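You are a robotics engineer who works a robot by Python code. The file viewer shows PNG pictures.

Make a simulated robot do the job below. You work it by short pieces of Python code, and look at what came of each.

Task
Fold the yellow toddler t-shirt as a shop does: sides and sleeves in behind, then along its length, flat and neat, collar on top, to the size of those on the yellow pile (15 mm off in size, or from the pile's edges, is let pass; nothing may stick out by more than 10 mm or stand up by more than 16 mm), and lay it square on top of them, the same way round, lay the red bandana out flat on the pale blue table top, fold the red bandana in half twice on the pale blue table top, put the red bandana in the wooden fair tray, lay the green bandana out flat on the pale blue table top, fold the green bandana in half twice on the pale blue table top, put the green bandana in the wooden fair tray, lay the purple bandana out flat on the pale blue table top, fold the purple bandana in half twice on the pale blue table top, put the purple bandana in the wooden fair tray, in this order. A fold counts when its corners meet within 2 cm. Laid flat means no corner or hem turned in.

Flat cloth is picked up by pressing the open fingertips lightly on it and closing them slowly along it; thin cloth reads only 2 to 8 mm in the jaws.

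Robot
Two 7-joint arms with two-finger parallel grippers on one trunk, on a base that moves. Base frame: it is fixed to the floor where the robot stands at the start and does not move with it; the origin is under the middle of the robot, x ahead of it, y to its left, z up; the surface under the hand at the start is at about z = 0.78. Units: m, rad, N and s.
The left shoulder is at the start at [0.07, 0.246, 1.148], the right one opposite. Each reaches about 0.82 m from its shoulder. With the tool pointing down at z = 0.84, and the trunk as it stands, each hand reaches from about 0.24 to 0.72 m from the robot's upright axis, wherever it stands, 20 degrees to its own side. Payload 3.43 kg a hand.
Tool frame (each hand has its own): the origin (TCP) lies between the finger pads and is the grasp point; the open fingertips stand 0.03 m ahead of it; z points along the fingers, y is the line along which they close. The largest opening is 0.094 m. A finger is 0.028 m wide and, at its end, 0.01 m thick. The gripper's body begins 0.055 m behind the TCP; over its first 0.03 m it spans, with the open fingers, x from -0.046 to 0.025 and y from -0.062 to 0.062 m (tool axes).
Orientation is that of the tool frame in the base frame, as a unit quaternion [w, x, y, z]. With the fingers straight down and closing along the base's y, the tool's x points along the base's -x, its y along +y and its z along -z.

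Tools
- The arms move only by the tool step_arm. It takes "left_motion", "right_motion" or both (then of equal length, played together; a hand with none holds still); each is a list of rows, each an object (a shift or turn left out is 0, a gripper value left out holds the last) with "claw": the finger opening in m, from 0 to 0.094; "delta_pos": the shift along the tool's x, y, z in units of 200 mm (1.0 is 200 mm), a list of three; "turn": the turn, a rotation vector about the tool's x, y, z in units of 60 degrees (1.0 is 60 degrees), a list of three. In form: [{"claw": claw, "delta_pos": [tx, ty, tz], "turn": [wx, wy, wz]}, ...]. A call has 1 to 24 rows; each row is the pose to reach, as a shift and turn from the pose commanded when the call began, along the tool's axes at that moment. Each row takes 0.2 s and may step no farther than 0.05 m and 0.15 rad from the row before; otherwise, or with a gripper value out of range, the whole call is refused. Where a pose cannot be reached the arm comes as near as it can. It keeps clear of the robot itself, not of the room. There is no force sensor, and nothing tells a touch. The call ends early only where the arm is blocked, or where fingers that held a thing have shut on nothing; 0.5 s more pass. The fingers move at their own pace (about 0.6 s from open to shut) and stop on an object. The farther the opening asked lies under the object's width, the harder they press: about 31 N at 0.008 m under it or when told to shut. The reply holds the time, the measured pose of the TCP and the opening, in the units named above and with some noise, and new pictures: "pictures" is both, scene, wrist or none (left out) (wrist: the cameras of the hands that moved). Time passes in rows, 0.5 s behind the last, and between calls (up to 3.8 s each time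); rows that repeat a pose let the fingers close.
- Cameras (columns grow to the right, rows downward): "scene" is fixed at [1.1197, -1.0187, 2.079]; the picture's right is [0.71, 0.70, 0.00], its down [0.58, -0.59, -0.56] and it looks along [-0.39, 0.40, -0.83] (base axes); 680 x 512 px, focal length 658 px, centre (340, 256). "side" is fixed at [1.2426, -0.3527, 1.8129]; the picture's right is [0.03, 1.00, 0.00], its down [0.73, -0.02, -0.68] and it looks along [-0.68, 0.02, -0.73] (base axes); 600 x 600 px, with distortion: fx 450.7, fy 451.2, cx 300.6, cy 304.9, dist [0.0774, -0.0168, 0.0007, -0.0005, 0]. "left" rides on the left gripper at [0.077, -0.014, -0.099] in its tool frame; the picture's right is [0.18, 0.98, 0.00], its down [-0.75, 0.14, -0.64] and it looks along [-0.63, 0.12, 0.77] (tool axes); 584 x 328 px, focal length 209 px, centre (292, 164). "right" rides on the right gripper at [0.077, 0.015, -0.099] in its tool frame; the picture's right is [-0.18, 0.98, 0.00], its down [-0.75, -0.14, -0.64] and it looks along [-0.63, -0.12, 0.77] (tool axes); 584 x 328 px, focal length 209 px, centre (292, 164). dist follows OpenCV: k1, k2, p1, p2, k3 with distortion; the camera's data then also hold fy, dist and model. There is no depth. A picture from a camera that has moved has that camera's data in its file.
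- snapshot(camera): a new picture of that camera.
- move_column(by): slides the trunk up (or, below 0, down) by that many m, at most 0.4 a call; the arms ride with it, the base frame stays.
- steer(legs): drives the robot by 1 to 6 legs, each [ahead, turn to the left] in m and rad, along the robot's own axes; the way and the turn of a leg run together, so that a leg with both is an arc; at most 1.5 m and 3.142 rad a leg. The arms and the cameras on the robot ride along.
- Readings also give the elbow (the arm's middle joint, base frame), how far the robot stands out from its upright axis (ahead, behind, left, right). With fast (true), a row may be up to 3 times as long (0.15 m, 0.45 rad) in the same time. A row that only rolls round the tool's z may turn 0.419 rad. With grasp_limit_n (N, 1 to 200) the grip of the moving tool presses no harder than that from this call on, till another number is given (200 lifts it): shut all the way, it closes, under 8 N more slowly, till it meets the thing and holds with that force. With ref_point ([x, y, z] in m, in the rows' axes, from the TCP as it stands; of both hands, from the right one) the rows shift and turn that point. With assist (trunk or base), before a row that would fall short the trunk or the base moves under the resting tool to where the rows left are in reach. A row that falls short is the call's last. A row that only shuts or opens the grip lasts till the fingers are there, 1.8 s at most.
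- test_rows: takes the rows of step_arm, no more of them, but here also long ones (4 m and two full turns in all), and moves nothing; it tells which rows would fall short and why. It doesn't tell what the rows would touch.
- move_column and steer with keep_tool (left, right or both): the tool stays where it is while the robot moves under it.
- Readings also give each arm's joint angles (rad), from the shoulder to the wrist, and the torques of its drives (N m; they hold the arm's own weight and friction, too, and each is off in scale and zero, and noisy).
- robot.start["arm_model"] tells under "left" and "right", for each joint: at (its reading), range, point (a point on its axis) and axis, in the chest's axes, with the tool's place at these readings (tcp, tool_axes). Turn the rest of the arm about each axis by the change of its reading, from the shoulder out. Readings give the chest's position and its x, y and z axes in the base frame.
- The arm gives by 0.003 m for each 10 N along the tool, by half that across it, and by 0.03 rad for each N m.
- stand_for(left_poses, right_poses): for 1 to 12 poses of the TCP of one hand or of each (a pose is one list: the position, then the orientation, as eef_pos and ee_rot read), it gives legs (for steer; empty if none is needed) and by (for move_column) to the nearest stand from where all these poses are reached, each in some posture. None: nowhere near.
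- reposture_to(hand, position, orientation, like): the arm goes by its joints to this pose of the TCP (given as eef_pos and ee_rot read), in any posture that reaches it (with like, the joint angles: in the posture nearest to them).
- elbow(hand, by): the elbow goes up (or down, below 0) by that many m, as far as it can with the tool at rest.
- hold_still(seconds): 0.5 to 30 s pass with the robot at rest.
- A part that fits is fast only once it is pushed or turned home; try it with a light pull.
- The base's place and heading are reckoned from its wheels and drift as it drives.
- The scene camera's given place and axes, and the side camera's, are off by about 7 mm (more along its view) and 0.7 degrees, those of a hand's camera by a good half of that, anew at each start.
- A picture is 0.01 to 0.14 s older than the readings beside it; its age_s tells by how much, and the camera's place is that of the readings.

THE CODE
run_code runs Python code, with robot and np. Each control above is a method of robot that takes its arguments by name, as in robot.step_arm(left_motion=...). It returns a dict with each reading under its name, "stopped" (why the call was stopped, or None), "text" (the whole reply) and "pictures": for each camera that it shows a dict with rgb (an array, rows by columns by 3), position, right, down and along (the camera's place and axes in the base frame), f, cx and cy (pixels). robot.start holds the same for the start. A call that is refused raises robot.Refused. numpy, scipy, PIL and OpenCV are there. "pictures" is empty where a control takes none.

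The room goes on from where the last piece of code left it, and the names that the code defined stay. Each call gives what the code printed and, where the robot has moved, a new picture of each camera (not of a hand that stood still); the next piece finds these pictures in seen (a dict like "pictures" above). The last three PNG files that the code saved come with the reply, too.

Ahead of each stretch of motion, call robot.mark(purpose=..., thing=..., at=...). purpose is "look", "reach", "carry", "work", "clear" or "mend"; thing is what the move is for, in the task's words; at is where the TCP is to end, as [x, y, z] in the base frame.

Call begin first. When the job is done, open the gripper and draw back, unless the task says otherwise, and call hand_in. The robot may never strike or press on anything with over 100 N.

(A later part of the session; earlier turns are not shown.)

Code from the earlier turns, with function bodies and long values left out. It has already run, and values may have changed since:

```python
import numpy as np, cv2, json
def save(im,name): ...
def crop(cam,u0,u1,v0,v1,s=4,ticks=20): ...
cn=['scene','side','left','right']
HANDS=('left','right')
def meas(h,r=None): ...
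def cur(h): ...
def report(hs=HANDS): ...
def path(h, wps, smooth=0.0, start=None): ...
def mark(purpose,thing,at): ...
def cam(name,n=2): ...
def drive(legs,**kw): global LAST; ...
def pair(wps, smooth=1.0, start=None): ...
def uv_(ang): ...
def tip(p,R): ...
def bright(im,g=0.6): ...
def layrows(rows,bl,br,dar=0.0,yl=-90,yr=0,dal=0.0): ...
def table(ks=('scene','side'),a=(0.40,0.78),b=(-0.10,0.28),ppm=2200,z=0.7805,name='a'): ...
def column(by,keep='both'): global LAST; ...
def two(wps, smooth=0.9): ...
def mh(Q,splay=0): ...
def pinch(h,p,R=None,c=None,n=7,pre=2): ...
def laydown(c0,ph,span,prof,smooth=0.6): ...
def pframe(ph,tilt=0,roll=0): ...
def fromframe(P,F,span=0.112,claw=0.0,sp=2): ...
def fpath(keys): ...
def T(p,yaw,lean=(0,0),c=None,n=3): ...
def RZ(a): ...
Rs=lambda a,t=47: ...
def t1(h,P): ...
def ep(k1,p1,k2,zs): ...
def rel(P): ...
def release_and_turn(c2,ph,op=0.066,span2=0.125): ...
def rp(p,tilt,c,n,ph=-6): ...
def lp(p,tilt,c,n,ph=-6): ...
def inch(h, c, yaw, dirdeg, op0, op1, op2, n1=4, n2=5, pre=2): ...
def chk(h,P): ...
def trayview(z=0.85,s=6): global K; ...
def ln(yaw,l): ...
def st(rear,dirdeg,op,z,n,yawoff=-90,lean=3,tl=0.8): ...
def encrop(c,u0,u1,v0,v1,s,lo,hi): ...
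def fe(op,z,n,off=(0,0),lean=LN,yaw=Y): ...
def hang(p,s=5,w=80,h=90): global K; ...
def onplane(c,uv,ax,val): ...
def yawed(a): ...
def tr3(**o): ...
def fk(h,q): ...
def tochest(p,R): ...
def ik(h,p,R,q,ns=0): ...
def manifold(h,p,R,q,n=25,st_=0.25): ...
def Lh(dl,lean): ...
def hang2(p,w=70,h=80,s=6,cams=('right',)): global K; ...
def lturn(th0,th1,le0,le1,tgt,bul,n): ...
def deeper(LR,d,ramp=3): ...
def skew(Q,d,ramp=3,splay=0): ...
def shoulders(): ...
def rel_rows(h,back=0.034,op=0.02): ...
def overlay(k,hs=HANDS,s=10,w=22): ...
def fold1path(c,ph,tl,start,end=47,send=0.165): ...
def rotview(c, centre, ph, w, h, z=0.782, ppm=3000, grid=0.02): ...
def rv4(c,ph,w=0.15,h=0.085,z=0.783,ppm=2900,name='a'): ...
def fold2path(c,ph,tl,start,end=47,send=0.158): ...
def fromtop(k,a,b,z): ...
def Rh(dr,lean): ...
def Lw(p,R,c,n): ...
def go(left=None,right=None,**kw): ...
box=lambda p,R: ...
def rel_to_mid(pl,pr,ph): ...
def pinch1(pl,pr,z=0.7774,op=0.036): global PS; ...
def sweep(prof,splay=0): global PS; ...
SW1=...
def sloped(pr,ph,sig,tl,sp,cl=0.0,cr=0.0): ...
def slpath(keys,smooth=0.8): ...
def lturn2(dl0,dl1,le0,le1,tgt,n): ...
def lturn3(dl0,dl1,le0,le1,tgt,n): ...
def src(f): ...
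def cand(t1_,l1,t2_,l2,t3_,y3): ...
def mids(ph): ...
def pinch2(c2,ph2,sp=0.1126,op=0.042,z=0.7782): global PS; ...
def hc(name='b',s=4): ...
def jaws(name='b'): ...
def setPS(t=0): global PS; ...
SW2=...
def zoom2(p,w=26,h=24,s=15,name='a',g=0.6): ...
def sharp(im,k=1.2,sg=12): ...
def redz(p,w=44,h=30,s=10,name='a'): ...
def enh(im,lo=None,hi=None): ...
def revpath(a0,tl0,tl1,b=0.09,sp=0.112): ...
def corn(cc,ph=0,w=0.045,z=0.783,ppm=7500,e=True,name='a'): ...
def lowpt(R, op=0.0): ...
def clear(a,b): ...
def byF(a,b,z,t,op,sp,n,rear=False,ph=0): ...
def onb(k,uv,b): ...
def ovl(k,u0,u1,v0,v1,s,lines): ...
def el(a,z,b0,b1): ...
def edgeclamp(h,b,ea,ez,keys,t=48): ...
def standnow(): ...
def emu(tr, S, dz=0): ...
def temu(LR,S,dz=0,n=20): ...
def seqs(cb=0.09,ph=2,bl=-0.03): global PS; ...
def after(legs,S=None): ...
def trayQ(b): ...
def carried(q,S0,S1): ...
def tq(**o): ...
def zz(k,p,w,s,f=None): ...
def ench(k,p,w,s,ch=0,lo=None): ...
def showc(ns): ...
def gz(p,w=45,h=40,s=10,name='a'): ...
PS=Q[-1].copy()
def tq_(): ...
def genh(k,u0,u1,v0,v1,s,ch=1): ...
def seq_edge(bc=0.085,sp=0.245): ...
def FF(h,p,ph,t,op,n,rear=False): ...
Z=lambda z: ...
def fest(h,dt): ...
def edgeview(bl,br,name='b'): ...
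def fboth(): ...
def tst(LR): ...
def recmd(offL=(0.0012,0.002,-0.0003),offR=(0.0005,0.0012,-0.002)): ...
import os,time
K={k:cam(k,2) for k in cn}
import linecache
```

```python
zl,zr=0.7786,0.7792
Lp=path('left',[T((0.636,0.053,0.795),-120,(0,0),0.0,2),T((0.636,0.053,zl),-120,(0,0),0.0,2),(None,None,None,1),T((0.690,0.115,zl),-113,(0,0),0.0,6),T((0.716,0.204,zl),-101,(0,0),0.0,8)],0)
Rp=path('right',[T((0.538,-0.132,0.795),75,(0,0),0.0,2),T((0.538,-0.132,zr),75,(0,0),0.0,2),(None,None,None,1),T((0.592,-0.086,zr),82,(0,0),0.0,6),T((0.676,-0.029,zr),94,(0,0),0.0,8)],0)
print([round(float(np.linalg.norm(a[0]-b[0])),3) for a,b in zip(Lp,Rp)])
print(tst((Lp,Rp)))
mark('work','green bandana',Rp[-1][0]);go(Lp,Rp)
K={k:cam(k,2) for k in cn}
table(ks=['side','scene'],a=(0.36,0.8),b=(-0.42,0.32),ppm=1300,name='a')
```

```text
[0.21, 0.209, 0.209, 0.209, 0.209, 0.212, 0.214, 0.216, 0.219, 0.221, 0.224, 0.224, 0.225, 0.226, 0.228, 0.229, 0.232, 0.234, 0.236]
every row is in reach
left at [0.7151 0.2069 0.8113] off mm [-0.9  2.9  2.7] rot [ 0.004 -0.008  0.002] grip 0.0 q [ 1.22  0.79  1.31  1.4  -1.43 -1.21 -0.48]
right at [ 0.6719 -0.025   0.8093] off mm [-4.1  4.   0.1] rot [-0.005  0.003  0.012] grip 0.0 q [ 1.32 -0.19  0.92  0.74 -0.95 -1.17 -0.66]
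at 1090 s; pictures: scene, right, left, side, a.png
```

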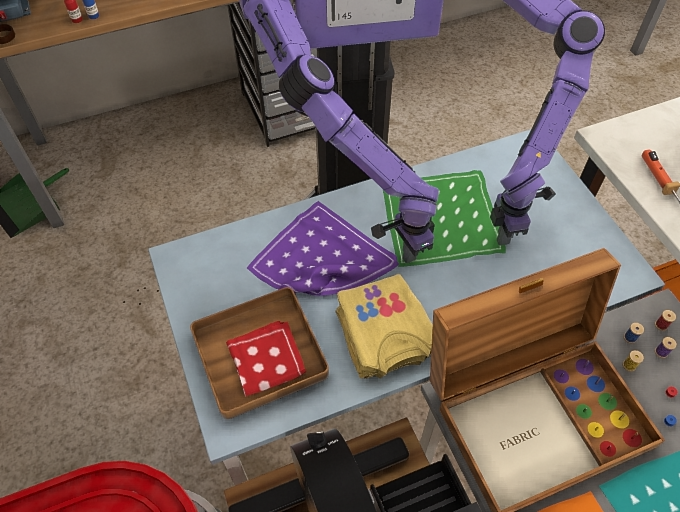

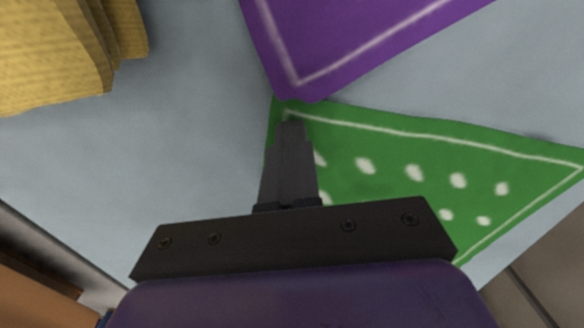

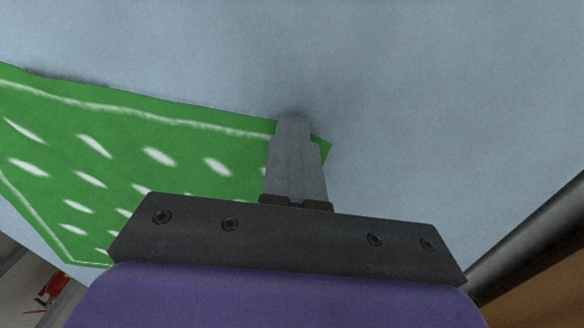

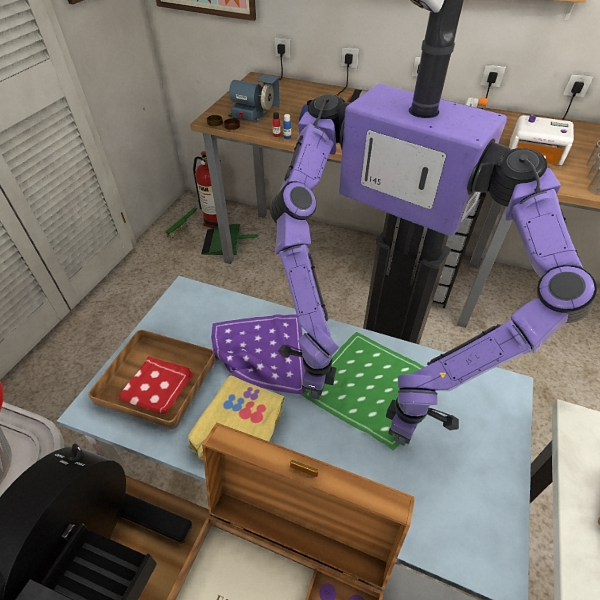

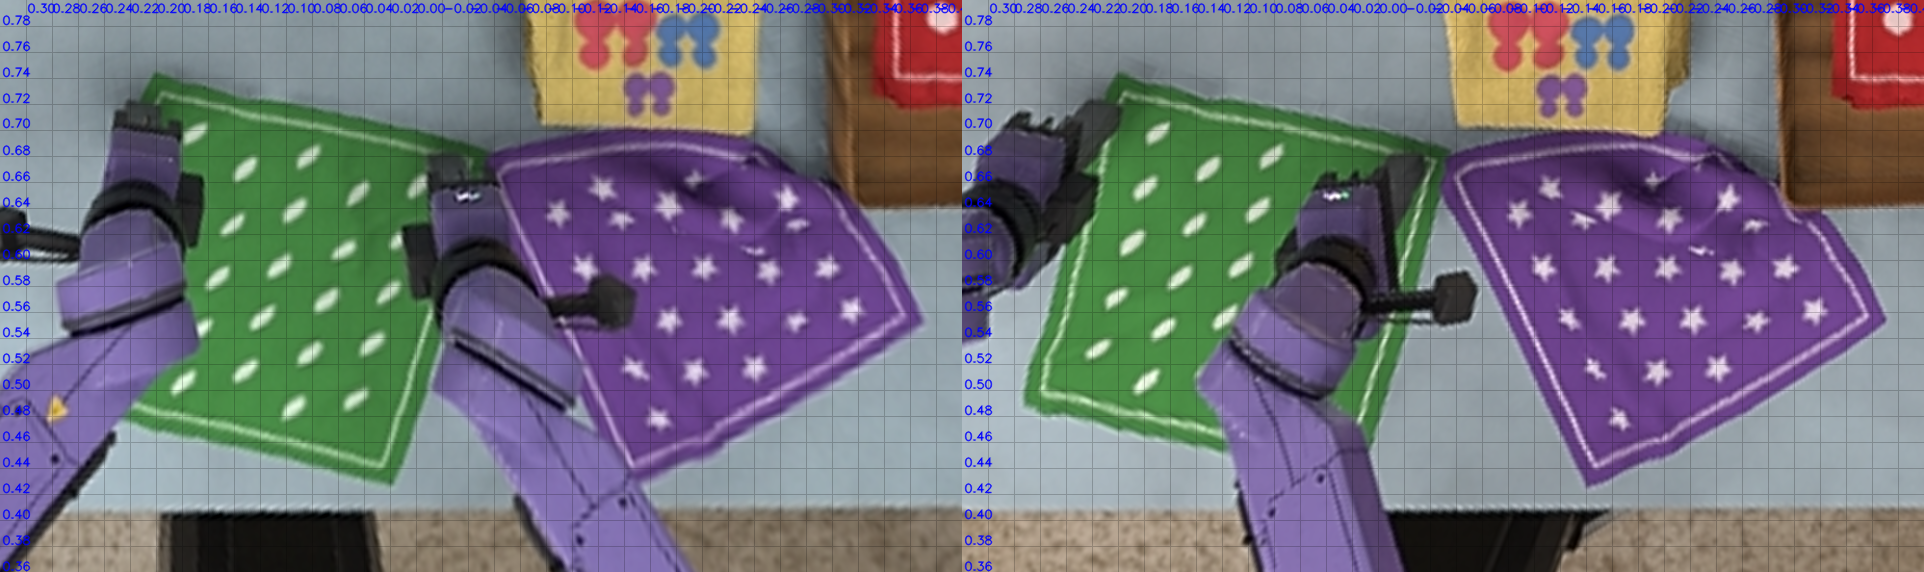

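```python
K={k:cam(k,4) for k in cn}
table(ks=['left','right'],a=(0.40,0.78),b=(-0.12,0.31),ppm=2200,name='a')
table(ks=['side','scene'],a=(0.40,0.78),b=(-0.12,0.31),ppm=2200,name='b')
print(src(rv4));print(src(mids));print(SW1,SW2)
```

```text
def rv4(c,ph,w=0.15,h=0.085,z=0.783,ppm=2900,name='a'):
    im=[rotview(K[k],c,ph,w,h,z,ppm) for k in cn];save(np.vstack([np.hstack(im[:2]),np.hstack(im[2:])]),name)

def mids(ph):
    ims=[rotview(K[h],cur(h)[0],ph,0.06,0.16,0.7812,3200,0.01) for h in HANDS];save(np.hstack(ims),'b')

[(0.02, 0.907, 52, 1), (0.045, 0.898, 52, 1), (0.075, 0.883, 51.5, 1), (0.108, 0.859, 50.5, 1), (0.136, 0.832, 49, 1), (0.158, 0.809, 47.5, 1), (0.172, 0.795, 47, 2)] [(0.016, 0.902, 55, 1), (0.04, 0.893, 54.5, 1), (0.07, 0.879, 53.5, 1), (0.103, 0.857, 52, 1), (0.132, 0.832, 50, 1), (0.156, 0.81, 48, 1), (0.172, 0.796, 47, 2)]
at 1090 s; pictures: a.png, b.png
```

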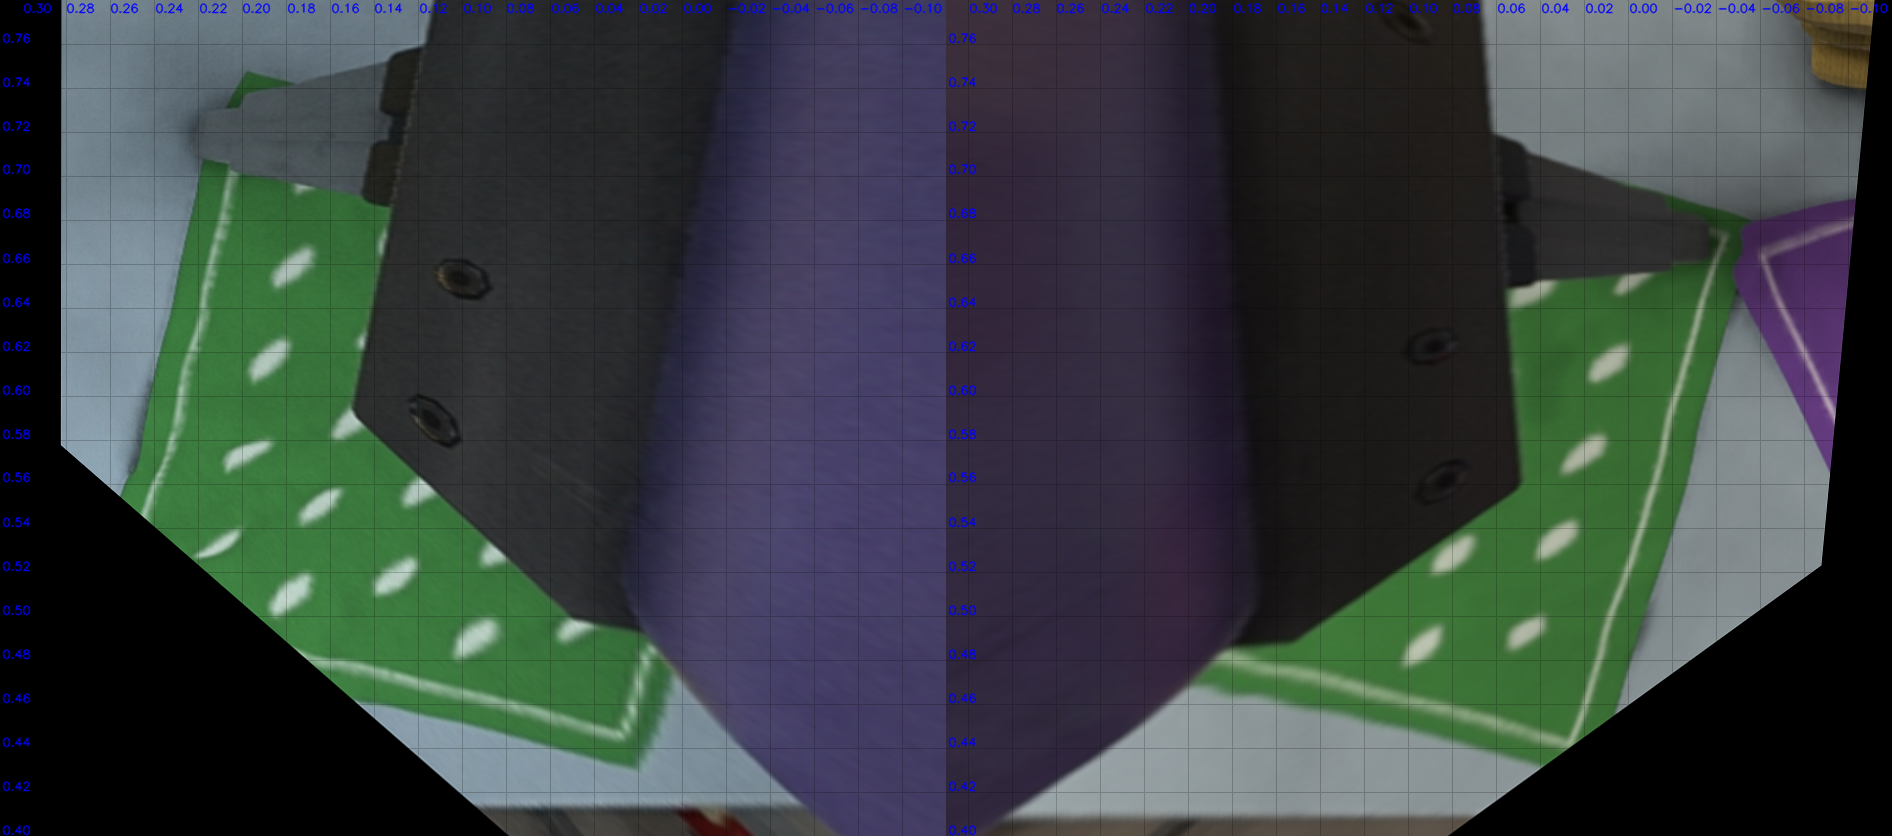

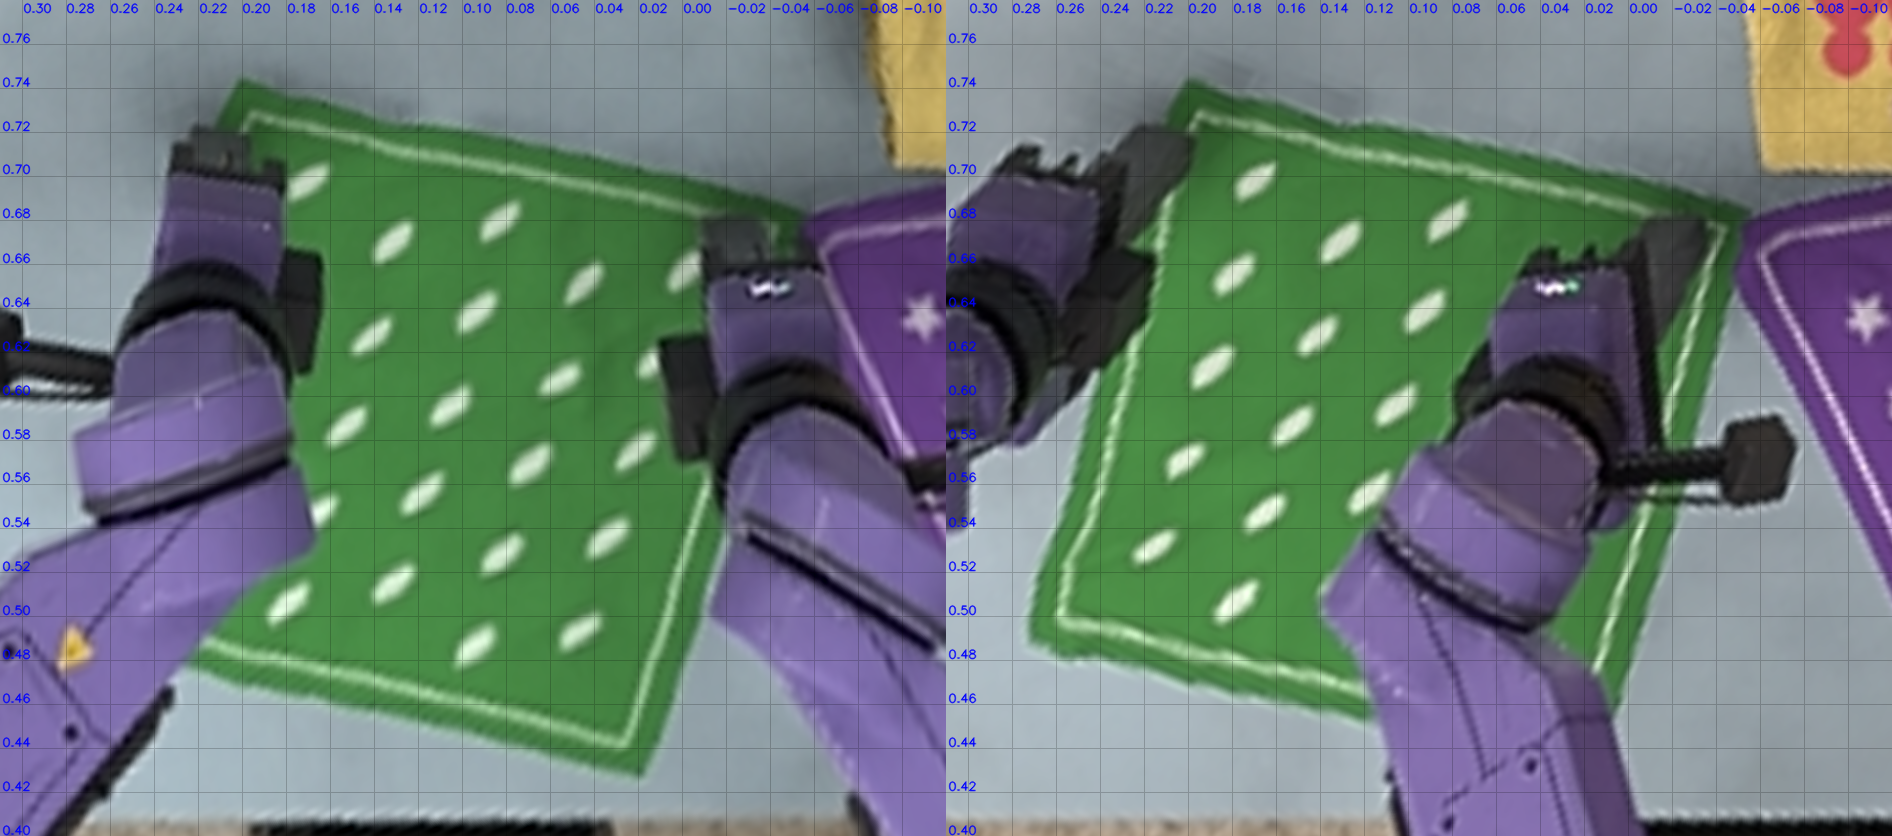

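```python
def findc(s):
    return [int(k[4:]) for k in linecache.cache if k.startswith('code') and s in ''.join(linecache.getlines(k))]
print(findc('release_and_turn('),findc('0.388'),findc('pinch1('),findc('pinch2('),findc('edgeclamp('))
```

```text
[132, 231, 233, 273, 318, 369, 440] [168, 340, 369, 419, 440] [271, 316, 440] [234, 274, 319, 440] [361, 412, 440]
at 1090 s; pictures: none, as the robot has not moved
```

```python
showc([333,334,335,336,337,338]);print(src(rel_rows));print(src(rotview))
```

```text
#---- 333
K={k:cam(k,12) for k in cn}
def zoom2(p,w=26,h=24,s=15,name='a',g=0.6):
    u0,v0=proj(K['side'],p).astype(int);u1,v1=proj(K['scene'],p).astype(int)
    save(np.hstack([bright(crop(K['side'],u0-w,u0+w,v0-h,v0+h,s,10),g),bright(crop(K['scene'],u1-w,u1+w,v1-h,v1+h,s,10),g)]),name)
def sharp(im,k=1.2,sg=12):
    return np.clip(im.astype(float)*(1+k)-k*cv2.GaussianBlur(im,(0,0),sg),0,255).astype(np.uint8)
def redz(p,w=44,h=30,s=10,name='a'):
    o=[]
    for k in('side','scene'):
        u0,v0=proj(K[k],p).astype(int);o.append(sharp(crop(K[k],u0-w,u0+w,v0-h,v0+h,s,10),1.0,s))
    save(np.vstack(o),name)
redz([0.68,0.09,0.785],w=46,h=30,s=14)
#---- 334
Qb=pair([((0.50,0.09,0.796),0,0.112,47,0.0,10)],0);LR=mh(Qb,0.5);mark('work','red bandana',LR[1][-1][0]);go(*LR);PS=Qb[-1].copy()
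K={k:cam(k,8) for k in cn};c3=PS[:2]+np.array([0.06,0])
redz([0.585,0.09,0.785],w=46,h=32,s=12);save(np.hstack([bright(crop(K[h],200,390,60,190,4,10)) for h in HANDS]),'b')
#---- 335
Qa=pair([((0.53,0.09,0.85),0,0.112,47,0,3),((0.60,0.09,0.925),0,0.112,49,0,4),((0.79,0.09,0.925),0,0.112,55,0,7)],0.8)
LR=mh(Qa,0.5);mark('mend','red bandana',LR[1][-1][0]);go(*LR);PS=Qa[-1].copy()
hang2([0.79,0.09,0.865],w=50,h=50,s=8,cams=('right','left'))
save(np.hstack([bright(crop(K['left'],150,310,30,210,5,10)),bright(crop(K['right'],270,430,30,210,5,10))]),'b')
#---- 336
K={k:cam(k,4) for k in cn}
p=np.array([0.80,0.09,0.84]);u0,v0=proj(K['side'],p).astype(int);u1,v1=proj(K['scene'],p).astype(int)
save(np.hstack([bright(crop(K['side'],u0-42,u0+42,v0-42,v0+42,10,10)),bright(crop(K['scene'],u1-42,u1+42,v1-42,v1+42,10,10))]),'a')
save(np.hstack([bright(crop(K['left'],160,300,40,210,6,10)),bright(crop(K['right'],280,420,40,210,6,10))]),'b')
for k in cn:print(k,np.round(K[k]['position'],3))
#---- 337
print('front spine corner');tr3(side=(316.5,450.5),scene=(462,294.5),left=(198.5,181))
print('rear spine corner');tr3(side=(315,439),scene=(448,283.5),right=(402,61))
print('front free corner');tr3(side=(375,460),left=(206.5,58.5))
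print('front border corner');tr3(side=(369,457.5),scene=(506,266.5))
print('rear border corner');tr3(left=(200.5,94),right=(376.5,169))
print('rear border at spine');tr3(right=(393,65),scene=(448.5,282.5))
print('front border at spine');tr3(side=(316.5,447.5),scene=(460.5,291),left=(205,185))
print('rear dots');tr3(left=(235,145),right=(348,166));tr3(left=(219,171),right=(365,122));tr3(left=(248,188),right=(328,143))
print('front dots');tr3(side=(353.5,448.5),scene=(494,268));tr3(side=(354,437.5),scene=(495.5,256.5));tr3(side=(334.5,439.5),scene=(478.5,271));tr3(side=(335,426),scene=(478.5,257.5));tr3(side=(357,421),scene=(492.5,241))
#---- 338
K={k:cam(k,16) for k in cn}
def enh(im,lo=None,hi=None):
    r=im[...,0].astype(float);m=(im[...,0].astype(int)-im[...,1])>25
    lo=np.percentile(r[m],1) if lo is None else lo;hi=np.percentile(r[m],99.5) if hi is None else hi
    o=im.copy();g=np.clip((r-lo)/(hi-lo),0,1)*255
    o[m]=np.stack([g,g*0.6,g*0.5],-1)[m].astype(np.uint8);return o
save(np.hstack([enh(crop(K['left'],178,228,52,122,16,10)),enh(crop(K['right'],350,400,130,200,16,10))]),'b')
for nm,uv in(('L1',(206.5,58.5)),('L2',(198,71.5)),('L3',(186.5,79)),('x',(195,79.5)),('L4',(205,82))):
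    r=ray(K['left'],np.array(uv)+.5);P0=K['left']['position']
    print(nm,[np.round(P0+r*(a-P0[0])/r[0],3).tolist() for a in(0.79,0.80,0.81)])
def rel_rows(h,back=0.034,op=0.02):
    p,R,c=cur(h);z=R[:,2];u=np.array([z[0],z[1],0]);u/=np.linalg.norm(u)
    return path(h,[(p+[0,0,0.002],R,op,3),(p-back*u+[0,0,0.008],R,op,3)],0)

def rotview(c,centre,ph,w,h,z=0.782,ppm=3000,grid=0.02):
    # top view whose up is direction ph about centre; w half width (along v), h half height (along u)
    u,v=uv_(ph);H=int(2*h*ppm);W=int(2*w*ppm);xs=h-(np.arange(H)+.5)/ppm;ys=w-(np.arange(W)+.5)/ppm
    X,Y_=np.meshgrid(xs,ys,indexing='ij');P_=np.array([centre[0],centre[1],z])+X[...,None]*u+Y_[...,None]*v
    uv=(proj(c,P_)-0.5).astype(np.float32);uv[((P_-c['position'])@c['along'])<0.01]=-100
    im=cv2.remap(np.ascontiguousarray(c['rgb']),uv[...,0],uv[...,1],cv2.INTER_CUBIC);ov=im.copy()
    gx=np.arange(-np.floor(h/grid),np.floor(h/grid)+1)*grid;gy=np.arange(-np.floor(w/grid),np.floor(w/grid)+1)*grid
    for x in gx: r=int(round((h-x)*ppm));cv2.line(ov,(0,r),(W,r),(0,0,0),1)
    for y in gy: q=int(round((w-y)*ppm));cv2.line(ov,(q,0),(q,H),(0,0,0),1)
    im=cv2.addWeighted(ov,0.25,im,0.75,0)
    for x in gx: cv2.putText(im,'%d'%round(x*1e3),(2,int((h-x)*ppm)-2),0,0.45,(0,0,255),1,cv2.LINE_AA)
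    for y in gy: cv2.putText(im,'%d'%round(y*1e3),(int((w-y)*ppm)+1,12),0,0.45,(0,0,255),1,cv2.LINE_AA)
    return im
at 1090 s; pictures: none, as the robot has not moved
```

```python
def rel_turn(c2,ph,op=0.05,span2=0.118,sg=1,start=None):
    S=PS if start is None else start
    u,v=uv_(ph);c=np.array([S[0],S[1],0]);sp=S[4]
    Q1=pair([(c+[0,0,0.7965],ph,sp,47,0.02,3),(c-0.032*u+[0,0,0.803],ph,sp,46,0.02,3)],0,start=S)
    Q2=pair([(c-0.034*u+sg*0.03*v+[0,0,0.818],ph+sg*6,0.19,30,0.028,4),(c+sg*0.02*v+[0,0,0.85],ph+sg*29,0.18,6,0.045,5),((c2[0],c2[1],0.838),ph+sg*90,span2,0,op,9)],0.7,start=Q1[-1])
    Q=np.vstack([Q1,Q2]);return np.c_[Q,np.r_[np.zeros(len(Q)-9),np.linspace(0,1,9)]]
def sweep_(S,prof):
    u,v=uv_(S[3]);c0=np.array([S[0],S[1],0.0])
    return pair([(c0-u*s+[0,0,z],S[3],S[4],t,0,n) for s,z,t,n in prof],0,start=S)
def comb(S,b0,sp):
    Qa=pair([((0.52,b0,0.93),0,sp,0,0,12),((0.42,b0,0.925),0,sp,-12,0,5),((0.388,b0,0.895),0,sp,-20,0,3)],0.8,start=S)
    Qb=pair([((a,b0,z),0,sp,t,0,n) for a,z,t,n in[(0.388,0.888,-21,1),(0.42,0.882,-25,2),(0.47,0.864,-31,2),(0.515,0.838,-37,2),(0.548,0.811,-42,2),(0.566,0.7955,-45,2)]],0,start=Qa[-1])
    return Qa,Qb
def gseq(c=(0.66,0.09),ph=-13.6,b0=0.06):
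    out={}
    s=np.array([0.586,0.109,0.7774,-13.6,0.243,0,0]);Qa,_=fold1path(c,ph,52,s);Qb=sweep_(Qa[-1],SW1);out['fold1']=mh(np.vstack([[s],Qa,Qb]))
    u,v=uv_(ph);c2=Qb[-1][:2]+0.061*u[:2]
    Q=rel_turn(c2,ph,start=Qb[-1]);Q2=pair([((*c2,0.7782),ph+90,0.109,0,0.05,2),((*c2,0.915),ph+90,0.109,0,0,3)],0,start=Q[-1][:7])
    a=mh(Q);b=mh(Q2,0.5);out['turn']=(a[0]+b[0],a[1]+b[1])
    Qa,Qb=comb(Q2[-1],b0,0.109);out['fold2']=mh(np.vstack([Q2[1:],Qa,Qb]),0.5)
    return out,c2
O,c2=gseq();print(c2)
for S in[standnow()[:3],(0.175,0.065,4.5),(0.16,0.068,-4)]:
    for k,v in O.items(): print(np.round(S,3),k,temu(v,S)[:330])
```

```text
[0.55211233 0.11610077]
[  0.146   0.067 -14.105] fold1 every row is in reach
[  0.146   0.067 -14.105] turn every row is in reach
[  0.146   0.067 -14.105] fold2 right hand would fall short: row 19, 20 (row 19: the arm would meet the robot's body; short by 0.013 m and 0.017 rad; the last pose is in reach with the trunk moved by -0.15 m; with assist the robot looks for a place from which the rows are in reach)
[0.175 0.065 4.5  ] fold1 every row is in reach
[0.175 0.065 4.5  ] turn every row is in reach
[0.175 0.065 4.5  ] fold2 every row is in reach
[ 0.16   0.068 -4.   ] fold1 every row is in reach
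[ 0.16   0.068 -4.   ] turn every row is in reach
[ 0.16   0.068 -4.   ] fold2 every row is in reach
at 1090 s; pictures: scene, side
```

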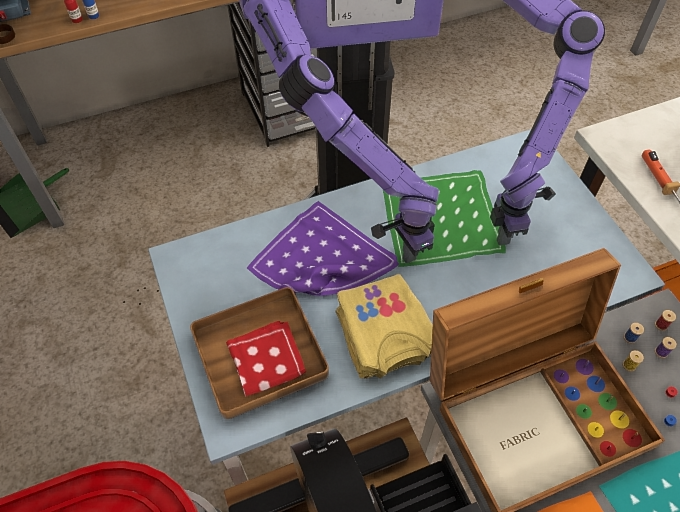

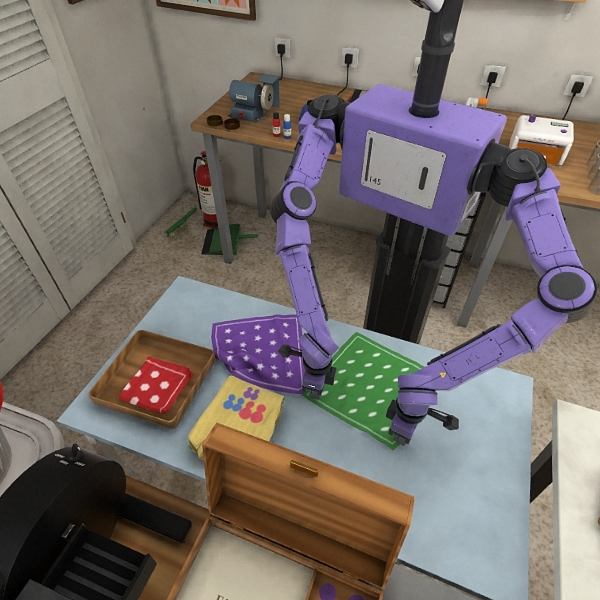

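```python
def edgeseq(bl,sp=0.11):
    Q=pair([((0.385,bl,0.775),0,sp,48,0.054,3),((0.40,bl,0.782),0,sp,48,0,2),((0.49,bl,0.885),0,sp,41,0,3)],0,start=[0.41,bl,0.80,0,sp,0,0.04]);return mh(Q,0.5)
for b0 in(0.09,0.03,0.0,-0.03):
    O,c2=gseq(b0=b0)
    for S in[standnow()[:3],(0.175,0.065,4.5)]:
        print(b0,np.round(S,3),'fold2',temu(O['fold2'],S)[:150],'| edge',temu(edgeseq(b0),S)[:150])
```

```text
0.09 [  0.146   0.067 -14.105] fold2 right hand would fall short: row 19, 20 (row 19: the arm would meet the robot's body; short by 0.026 m and 0.052 rad; the last pose is in reach with t | edge every row is in reach
0.09 [0.175 0.065 4.5  ] fold2 every row is in reach | edge every row is in reach
0.03 [  0.146   0.067 -14.105] fold2 right hand would fall short: row 19, 20 (row 19: the arm is stretched; short by 0.004 m and 0.0 rad; the last pose is in reach with the trunk moved by | edge every row is in reach
0.03 [0.175 0.065 4.5  ] fold2 every row is in reach | edge every row is in reach
0.0 [  0.146   0.067 -14.105] fold2 right hand would fall short: row 20 (row 20: the arm is stretched; short by 0.024 m and 0.052 rad; the last pose is in reach with the trunk moved by - | edge every row is in reach
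0.0 [0.175 0.065 4.5  ] fold2 left hand would fall short: row 20 (row 20: the arm would meet the robot's body; short by 0.011 m and 0.017 rad; the last pose is in reach with the tr | edge every row is in reach
-0.03 [  0.146   0.067 -14.105] fold2 right hand would fall short: row 20 (row 20: the arm is stretched; short by 0.02 m and 0.035 rad; the last pose is in reach with the trunk moved by -0 | edge every row is in reach
-0.03 [0.175 0.065 4.5  ] fold2 left hand would fall short: row 20 (row 20: the arm is stretched; short by 0.023 m and 0.052 rad; the last pose is in reach with the trunk moved by -0 | edge right hand would fall short: row 8 (row 8: joint 4 at its end (1 is at the shoulder); short by 0.019 m and 0.017 rad; the last pose is in reach with t
at 1090 s; pictures: scene, side
```

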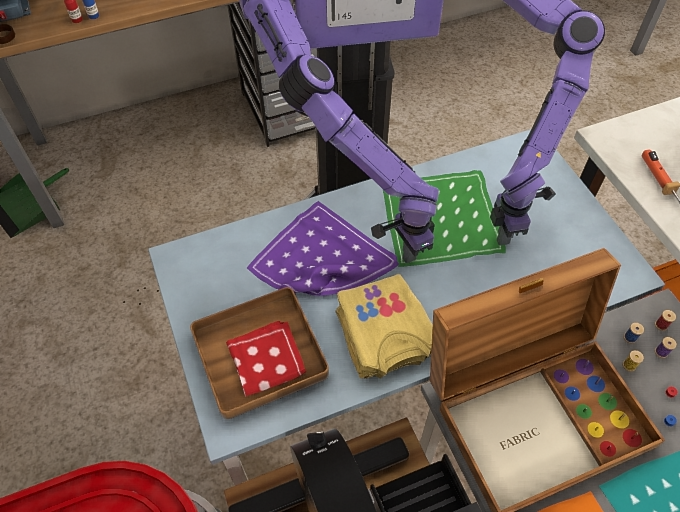

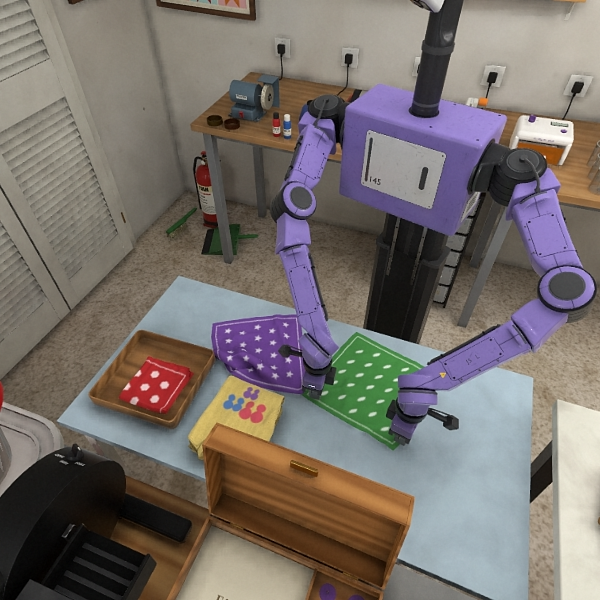

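```python
ph=-13.6;u,v=uv_(ph)
pl=np.array([0.6137,0.2243,0]);pr=np.array([0.5578,-0.0068,0])
Lp=path('left',[T((0.716,0.204,0.80),-101,(0,0),0.0,2),T((0.70,0.21,0.825),-101,(0,0),0.012,2),T(pl+Z(0.825),ph-90,(0,0),0.036,5)],0.5)
Rp=path('right',[T((0.676,-0.029,0.80),94,(0,0),0.0,2),T((0.66,-0.025,0.825),91,(0,0),0.012,2),T(pr+Z(0.825),ph+90,(0,0),0.036,5)],0.5)
mark('reach','green bandana',Rp[-1][0]);go(Lp,Rp)
print(after([[0.029,0.29]]))
drive([[0.029,0.29]],keep_tool='both');recmd();print(standnow());report()
K={k:cam(k,3) for k in cn}
mids(ph);table(a=(0.40,0.78),b=(-0.12,0.31),ppm=2200)
```

```text
left at [0.6138 0.2268 0.8571] off mm [0.1 2.5 2.1] rot [ 0.003 -0.003  0.005] grip 0.036 q [ 1.31  1.09  1.23  1.94 -1.56 -1.29 -0.24]
right at [ 0.5539 -0.0038  0.8523] off mm [-3.9  3.  -2.7] rot [-0.004 -0.002  0.011] grip 0.036 q [ 1.69 -0.06  0.79  1.54 -1.13 -0.93  0.13]
[0.17592069 0.06453874 2.51081071]
[0.1844, -0.0092, -0.356] [0.5, 0.27, 0.48, 0.34]
left at [0.6141 0.2268 0.857 ] off mm [0.4 2.5 2. ] rot [ 0.004 -0.008  0.005] grip 0.036 q [ 1.31  0.7   1.26  1.77 -1.51 -1.37 -0.28]
right at [ 0.5543 -0.0041  0.8522] off mm [-3.5  2.7 -2.8] rot [-0.001 -0.007  0.014] grip 0.036 q [ 1.85  0.16  0.59  1.92 -1.42 -0.71  0.51]
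[0.17642488 0.06452479 2.47478139 1.2606    ]
left at [0.6141 0.2268 0.857 ] off mm [ 1.2  2.  -0.3] rot [ 0.004 -0.008  0.005] grip 0.036 q [ 1.31  0.7   1.26  1.77 -1.51 -1.37 -0.28]
right at [ 0.5543 -0.0041  0.8522] off mm [ 0.5  1.2 -2. ] rot [-0.001 -0.007  0.014] grip 0.036 q [ 1.85  0.16  0.59  1.92 -1.42 -0.71  0.51]
at 1096 s; pictures: scene, right, left, side, b.png, a.png
```

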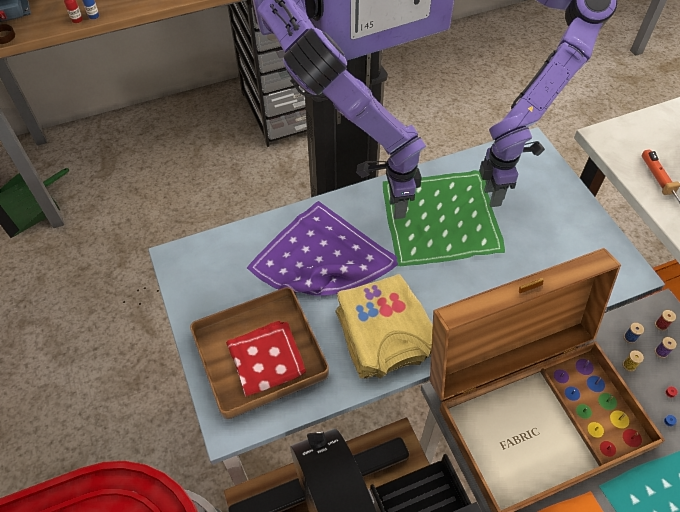

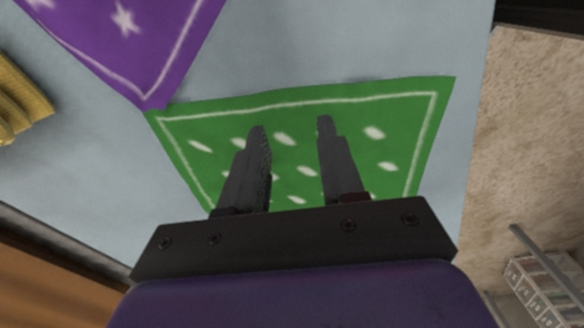

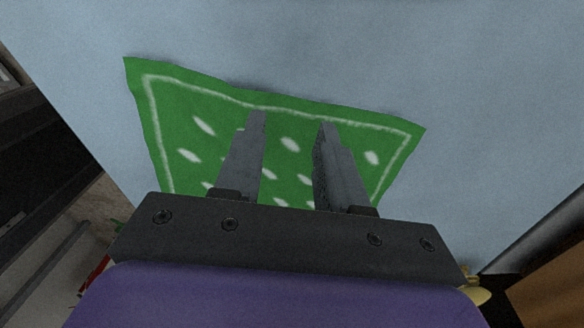

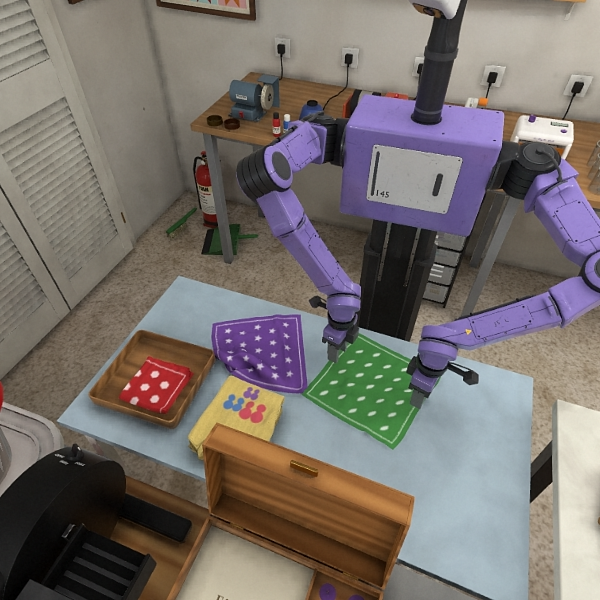

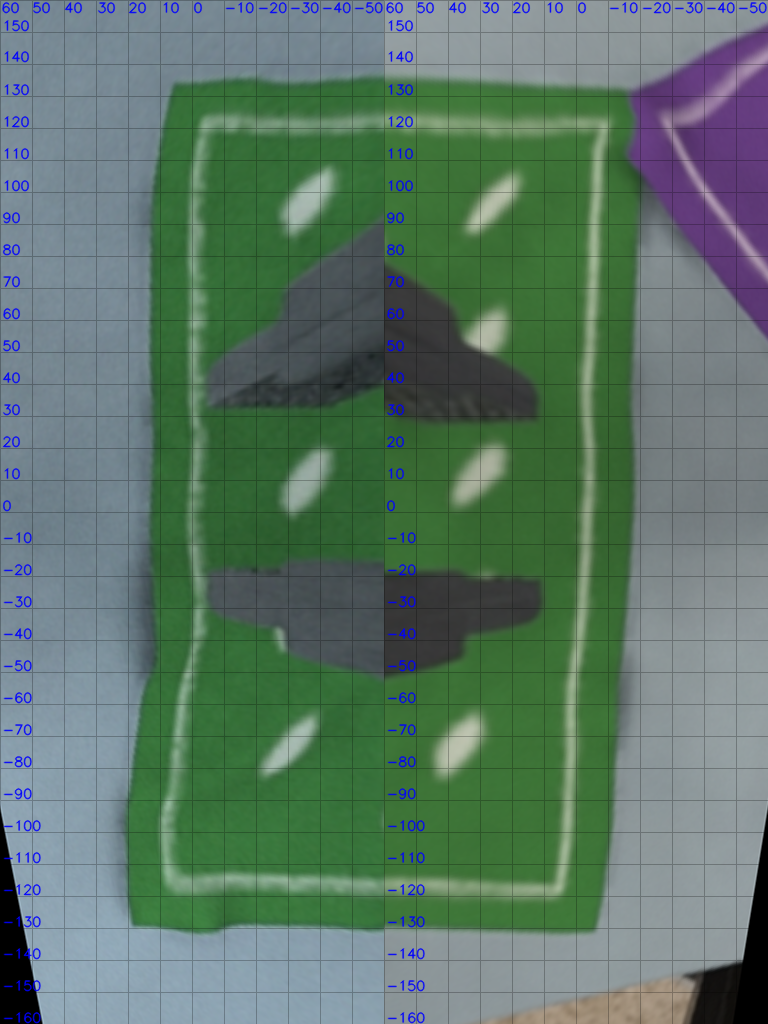

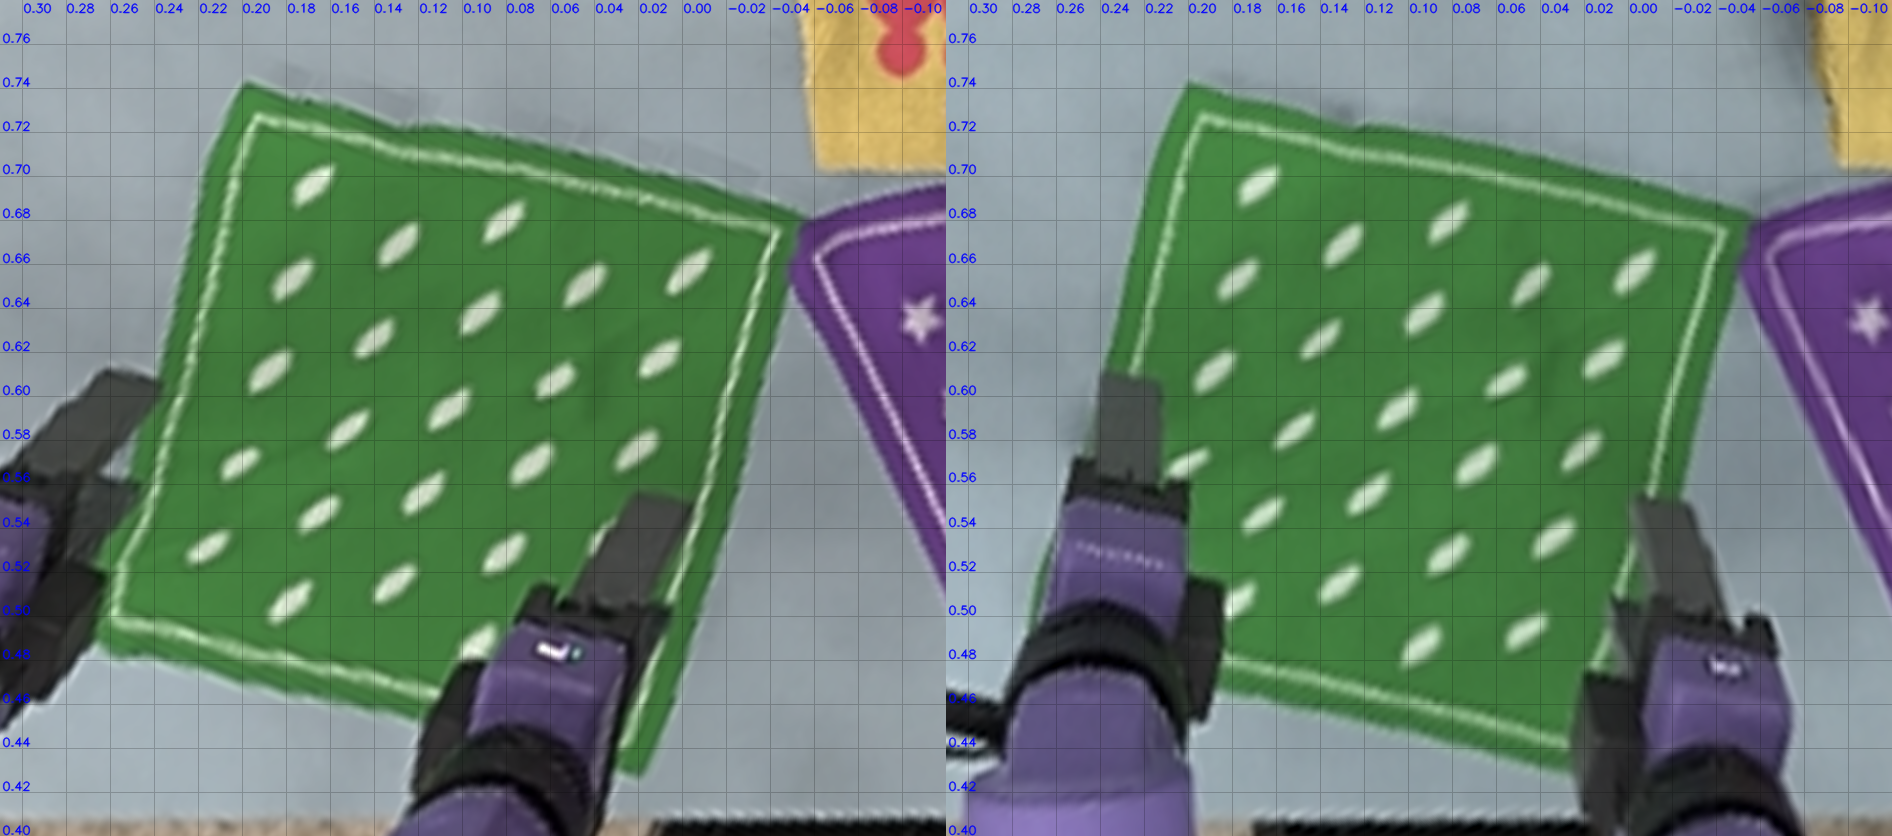

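```python
print(src(recmd))
cl=cur('left')[0]*[1,1,0];cr=cur('right')[0]*[1,1,0]
tl_=cl+0.0043*u+0.001*v;tr_=cr+0.0038*u-0.0055*v
pl=tl_-np.array([0.0012,0.002,0]);pr=tr_-np.array([0.0005,0.0012,0])
Lp=path('left',[T(pl+Z(0.80),ph-90,(0,0),0.036,2),T(pl+Z(0.786),ph-90,(0,0),0.036,2)],0)
Rp=path('right',[T(pr+Z(0.80),ph+90,(0,0),0.036,2),T(pr+Z(0.786),ph+90,(0,0),0.036,2)],0)
mark('reach','green bandana',[*pr[:2],0.8074]);go(Lp,Rp)
K={k:cam(k,3) for k in cn}
for h,t in(('left',tl_),('right',tr_)):
    p,R=meas(h);e=p+0.03*R[:,2]-t;print(h,'tip err u,v',round(e@u*1e3,1),round(e@v*1e3,1),'z',round(e[2],4))
ims=[rotview(K[h],t,ph,0.06,0.15,0.7812,3400,0.01) for h,t in(('left',tl_),('right',tr_))];save(np.hstack(ims),'b')
```

```text
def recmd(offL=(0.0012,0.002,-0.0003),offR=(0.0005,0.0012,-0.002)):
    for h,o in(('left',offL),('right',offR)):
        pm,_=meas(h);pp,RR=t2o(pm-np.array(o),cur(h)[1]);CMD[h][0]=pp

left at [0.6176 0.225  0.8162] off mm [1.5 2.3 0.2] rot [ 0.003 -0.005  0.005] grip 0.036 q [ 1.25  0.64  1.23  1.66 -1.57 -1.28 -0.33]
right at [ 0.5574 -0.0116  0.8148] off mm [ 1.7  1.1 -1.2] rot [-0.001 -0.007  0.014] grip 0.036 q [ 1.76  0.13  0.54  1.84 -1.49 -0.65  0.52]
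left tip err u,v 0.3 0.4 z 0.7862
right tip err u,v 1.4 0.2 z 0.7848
at 1097 s; pictures: scene, right, left, side, b.png
```

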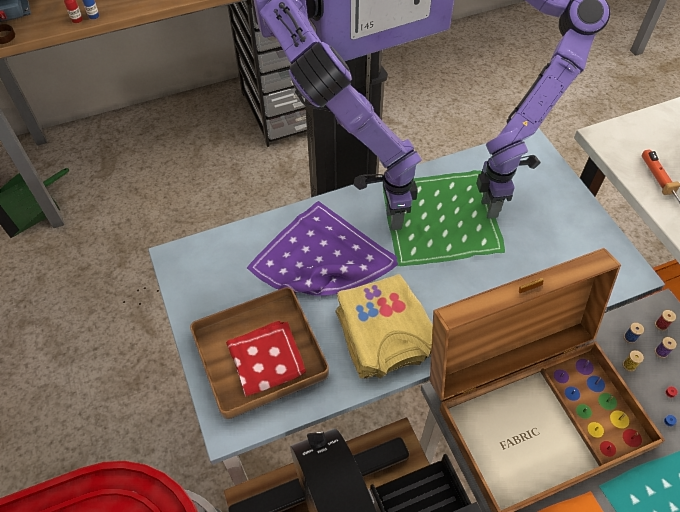

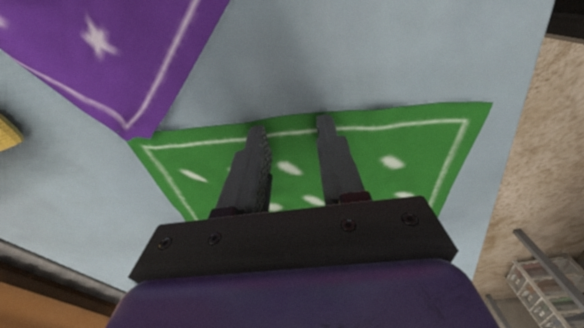

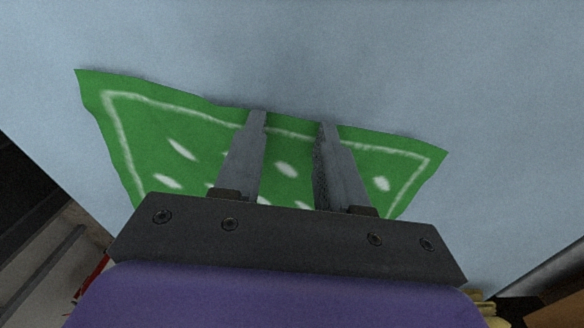

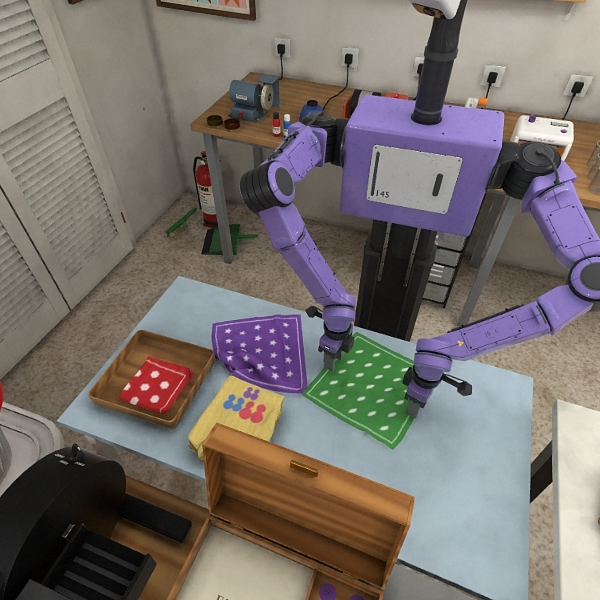

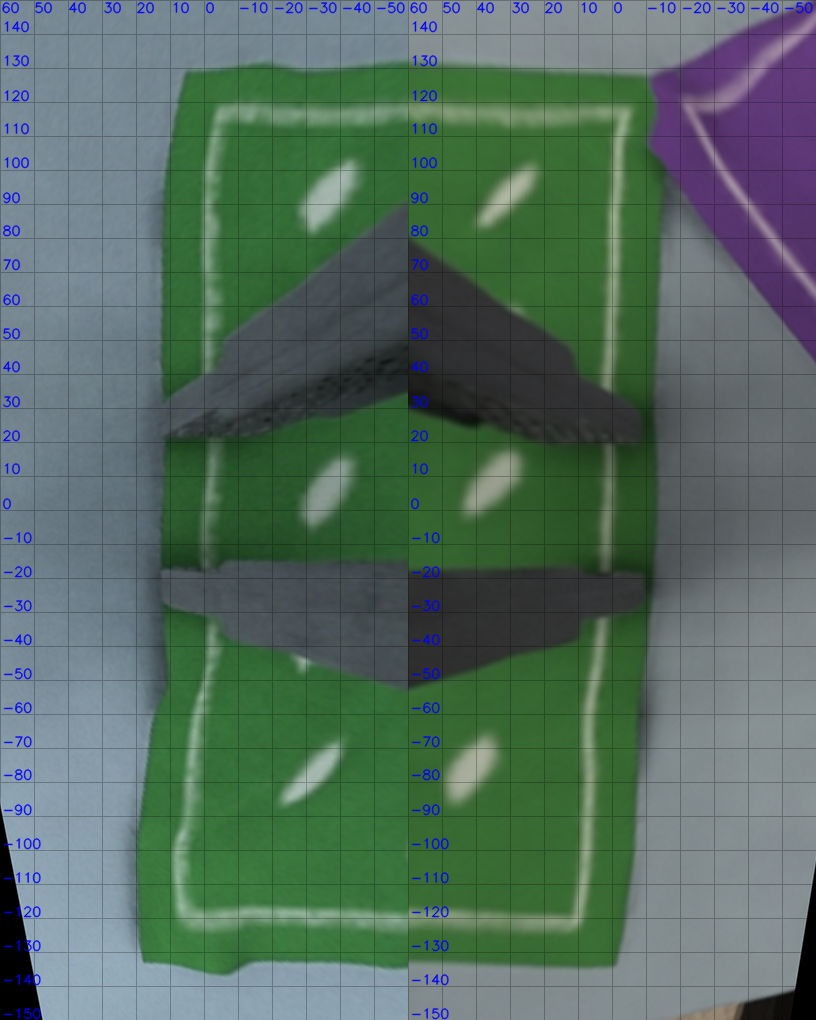

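```python
pr=pr-0.0012*u
d=pl-pr;ph1=np.degrees(np.arctan2(d[1],d[0]))-90;c=((pl+pr)/2)[:2];sp=np.linalg.norm(d);print(ph1,c,sp)
z=0.7768
Q=pair([((*c,z),ph1,sp,0,0.036,2),((*c,z),ph1,sp,0,0.036,1),((*c,z),ph1,sp,0,0.0,7)],0,start=[*c,0.786,ph1,sp,0,0.036])
go(*mh(Q));PS=Q[-1].copy()
K={k:cam(k,3) for k in cn}
save(np.hstack([bright(crop(K[h],150,434,40,200,3,20)) for h in HANDS]),'b')
```

```text
-14.670315370193165 [0.58532669 0.10516594] 0.24307967329246663
left at [0.6173 0.2246 0.8111] off mm [1.2 1.8 4.3] rot [ 0.002 -0.007  0.006] grip 0.0064 q [ 1.22  0.63  1.25  1.64 -1.58 -1.28 -0.36]
right at [ 0.5537 -0.0104  0.81  ] off mm [-0.8  2.   3.2] rot [-0.004 -0.007  0.016] grip 0.0043 q [ 1.74  0.13  0.55  1.83 -1.5  -0.65  0.54]
at 1105 s; pictures: scene, right, left, side, b.png
```

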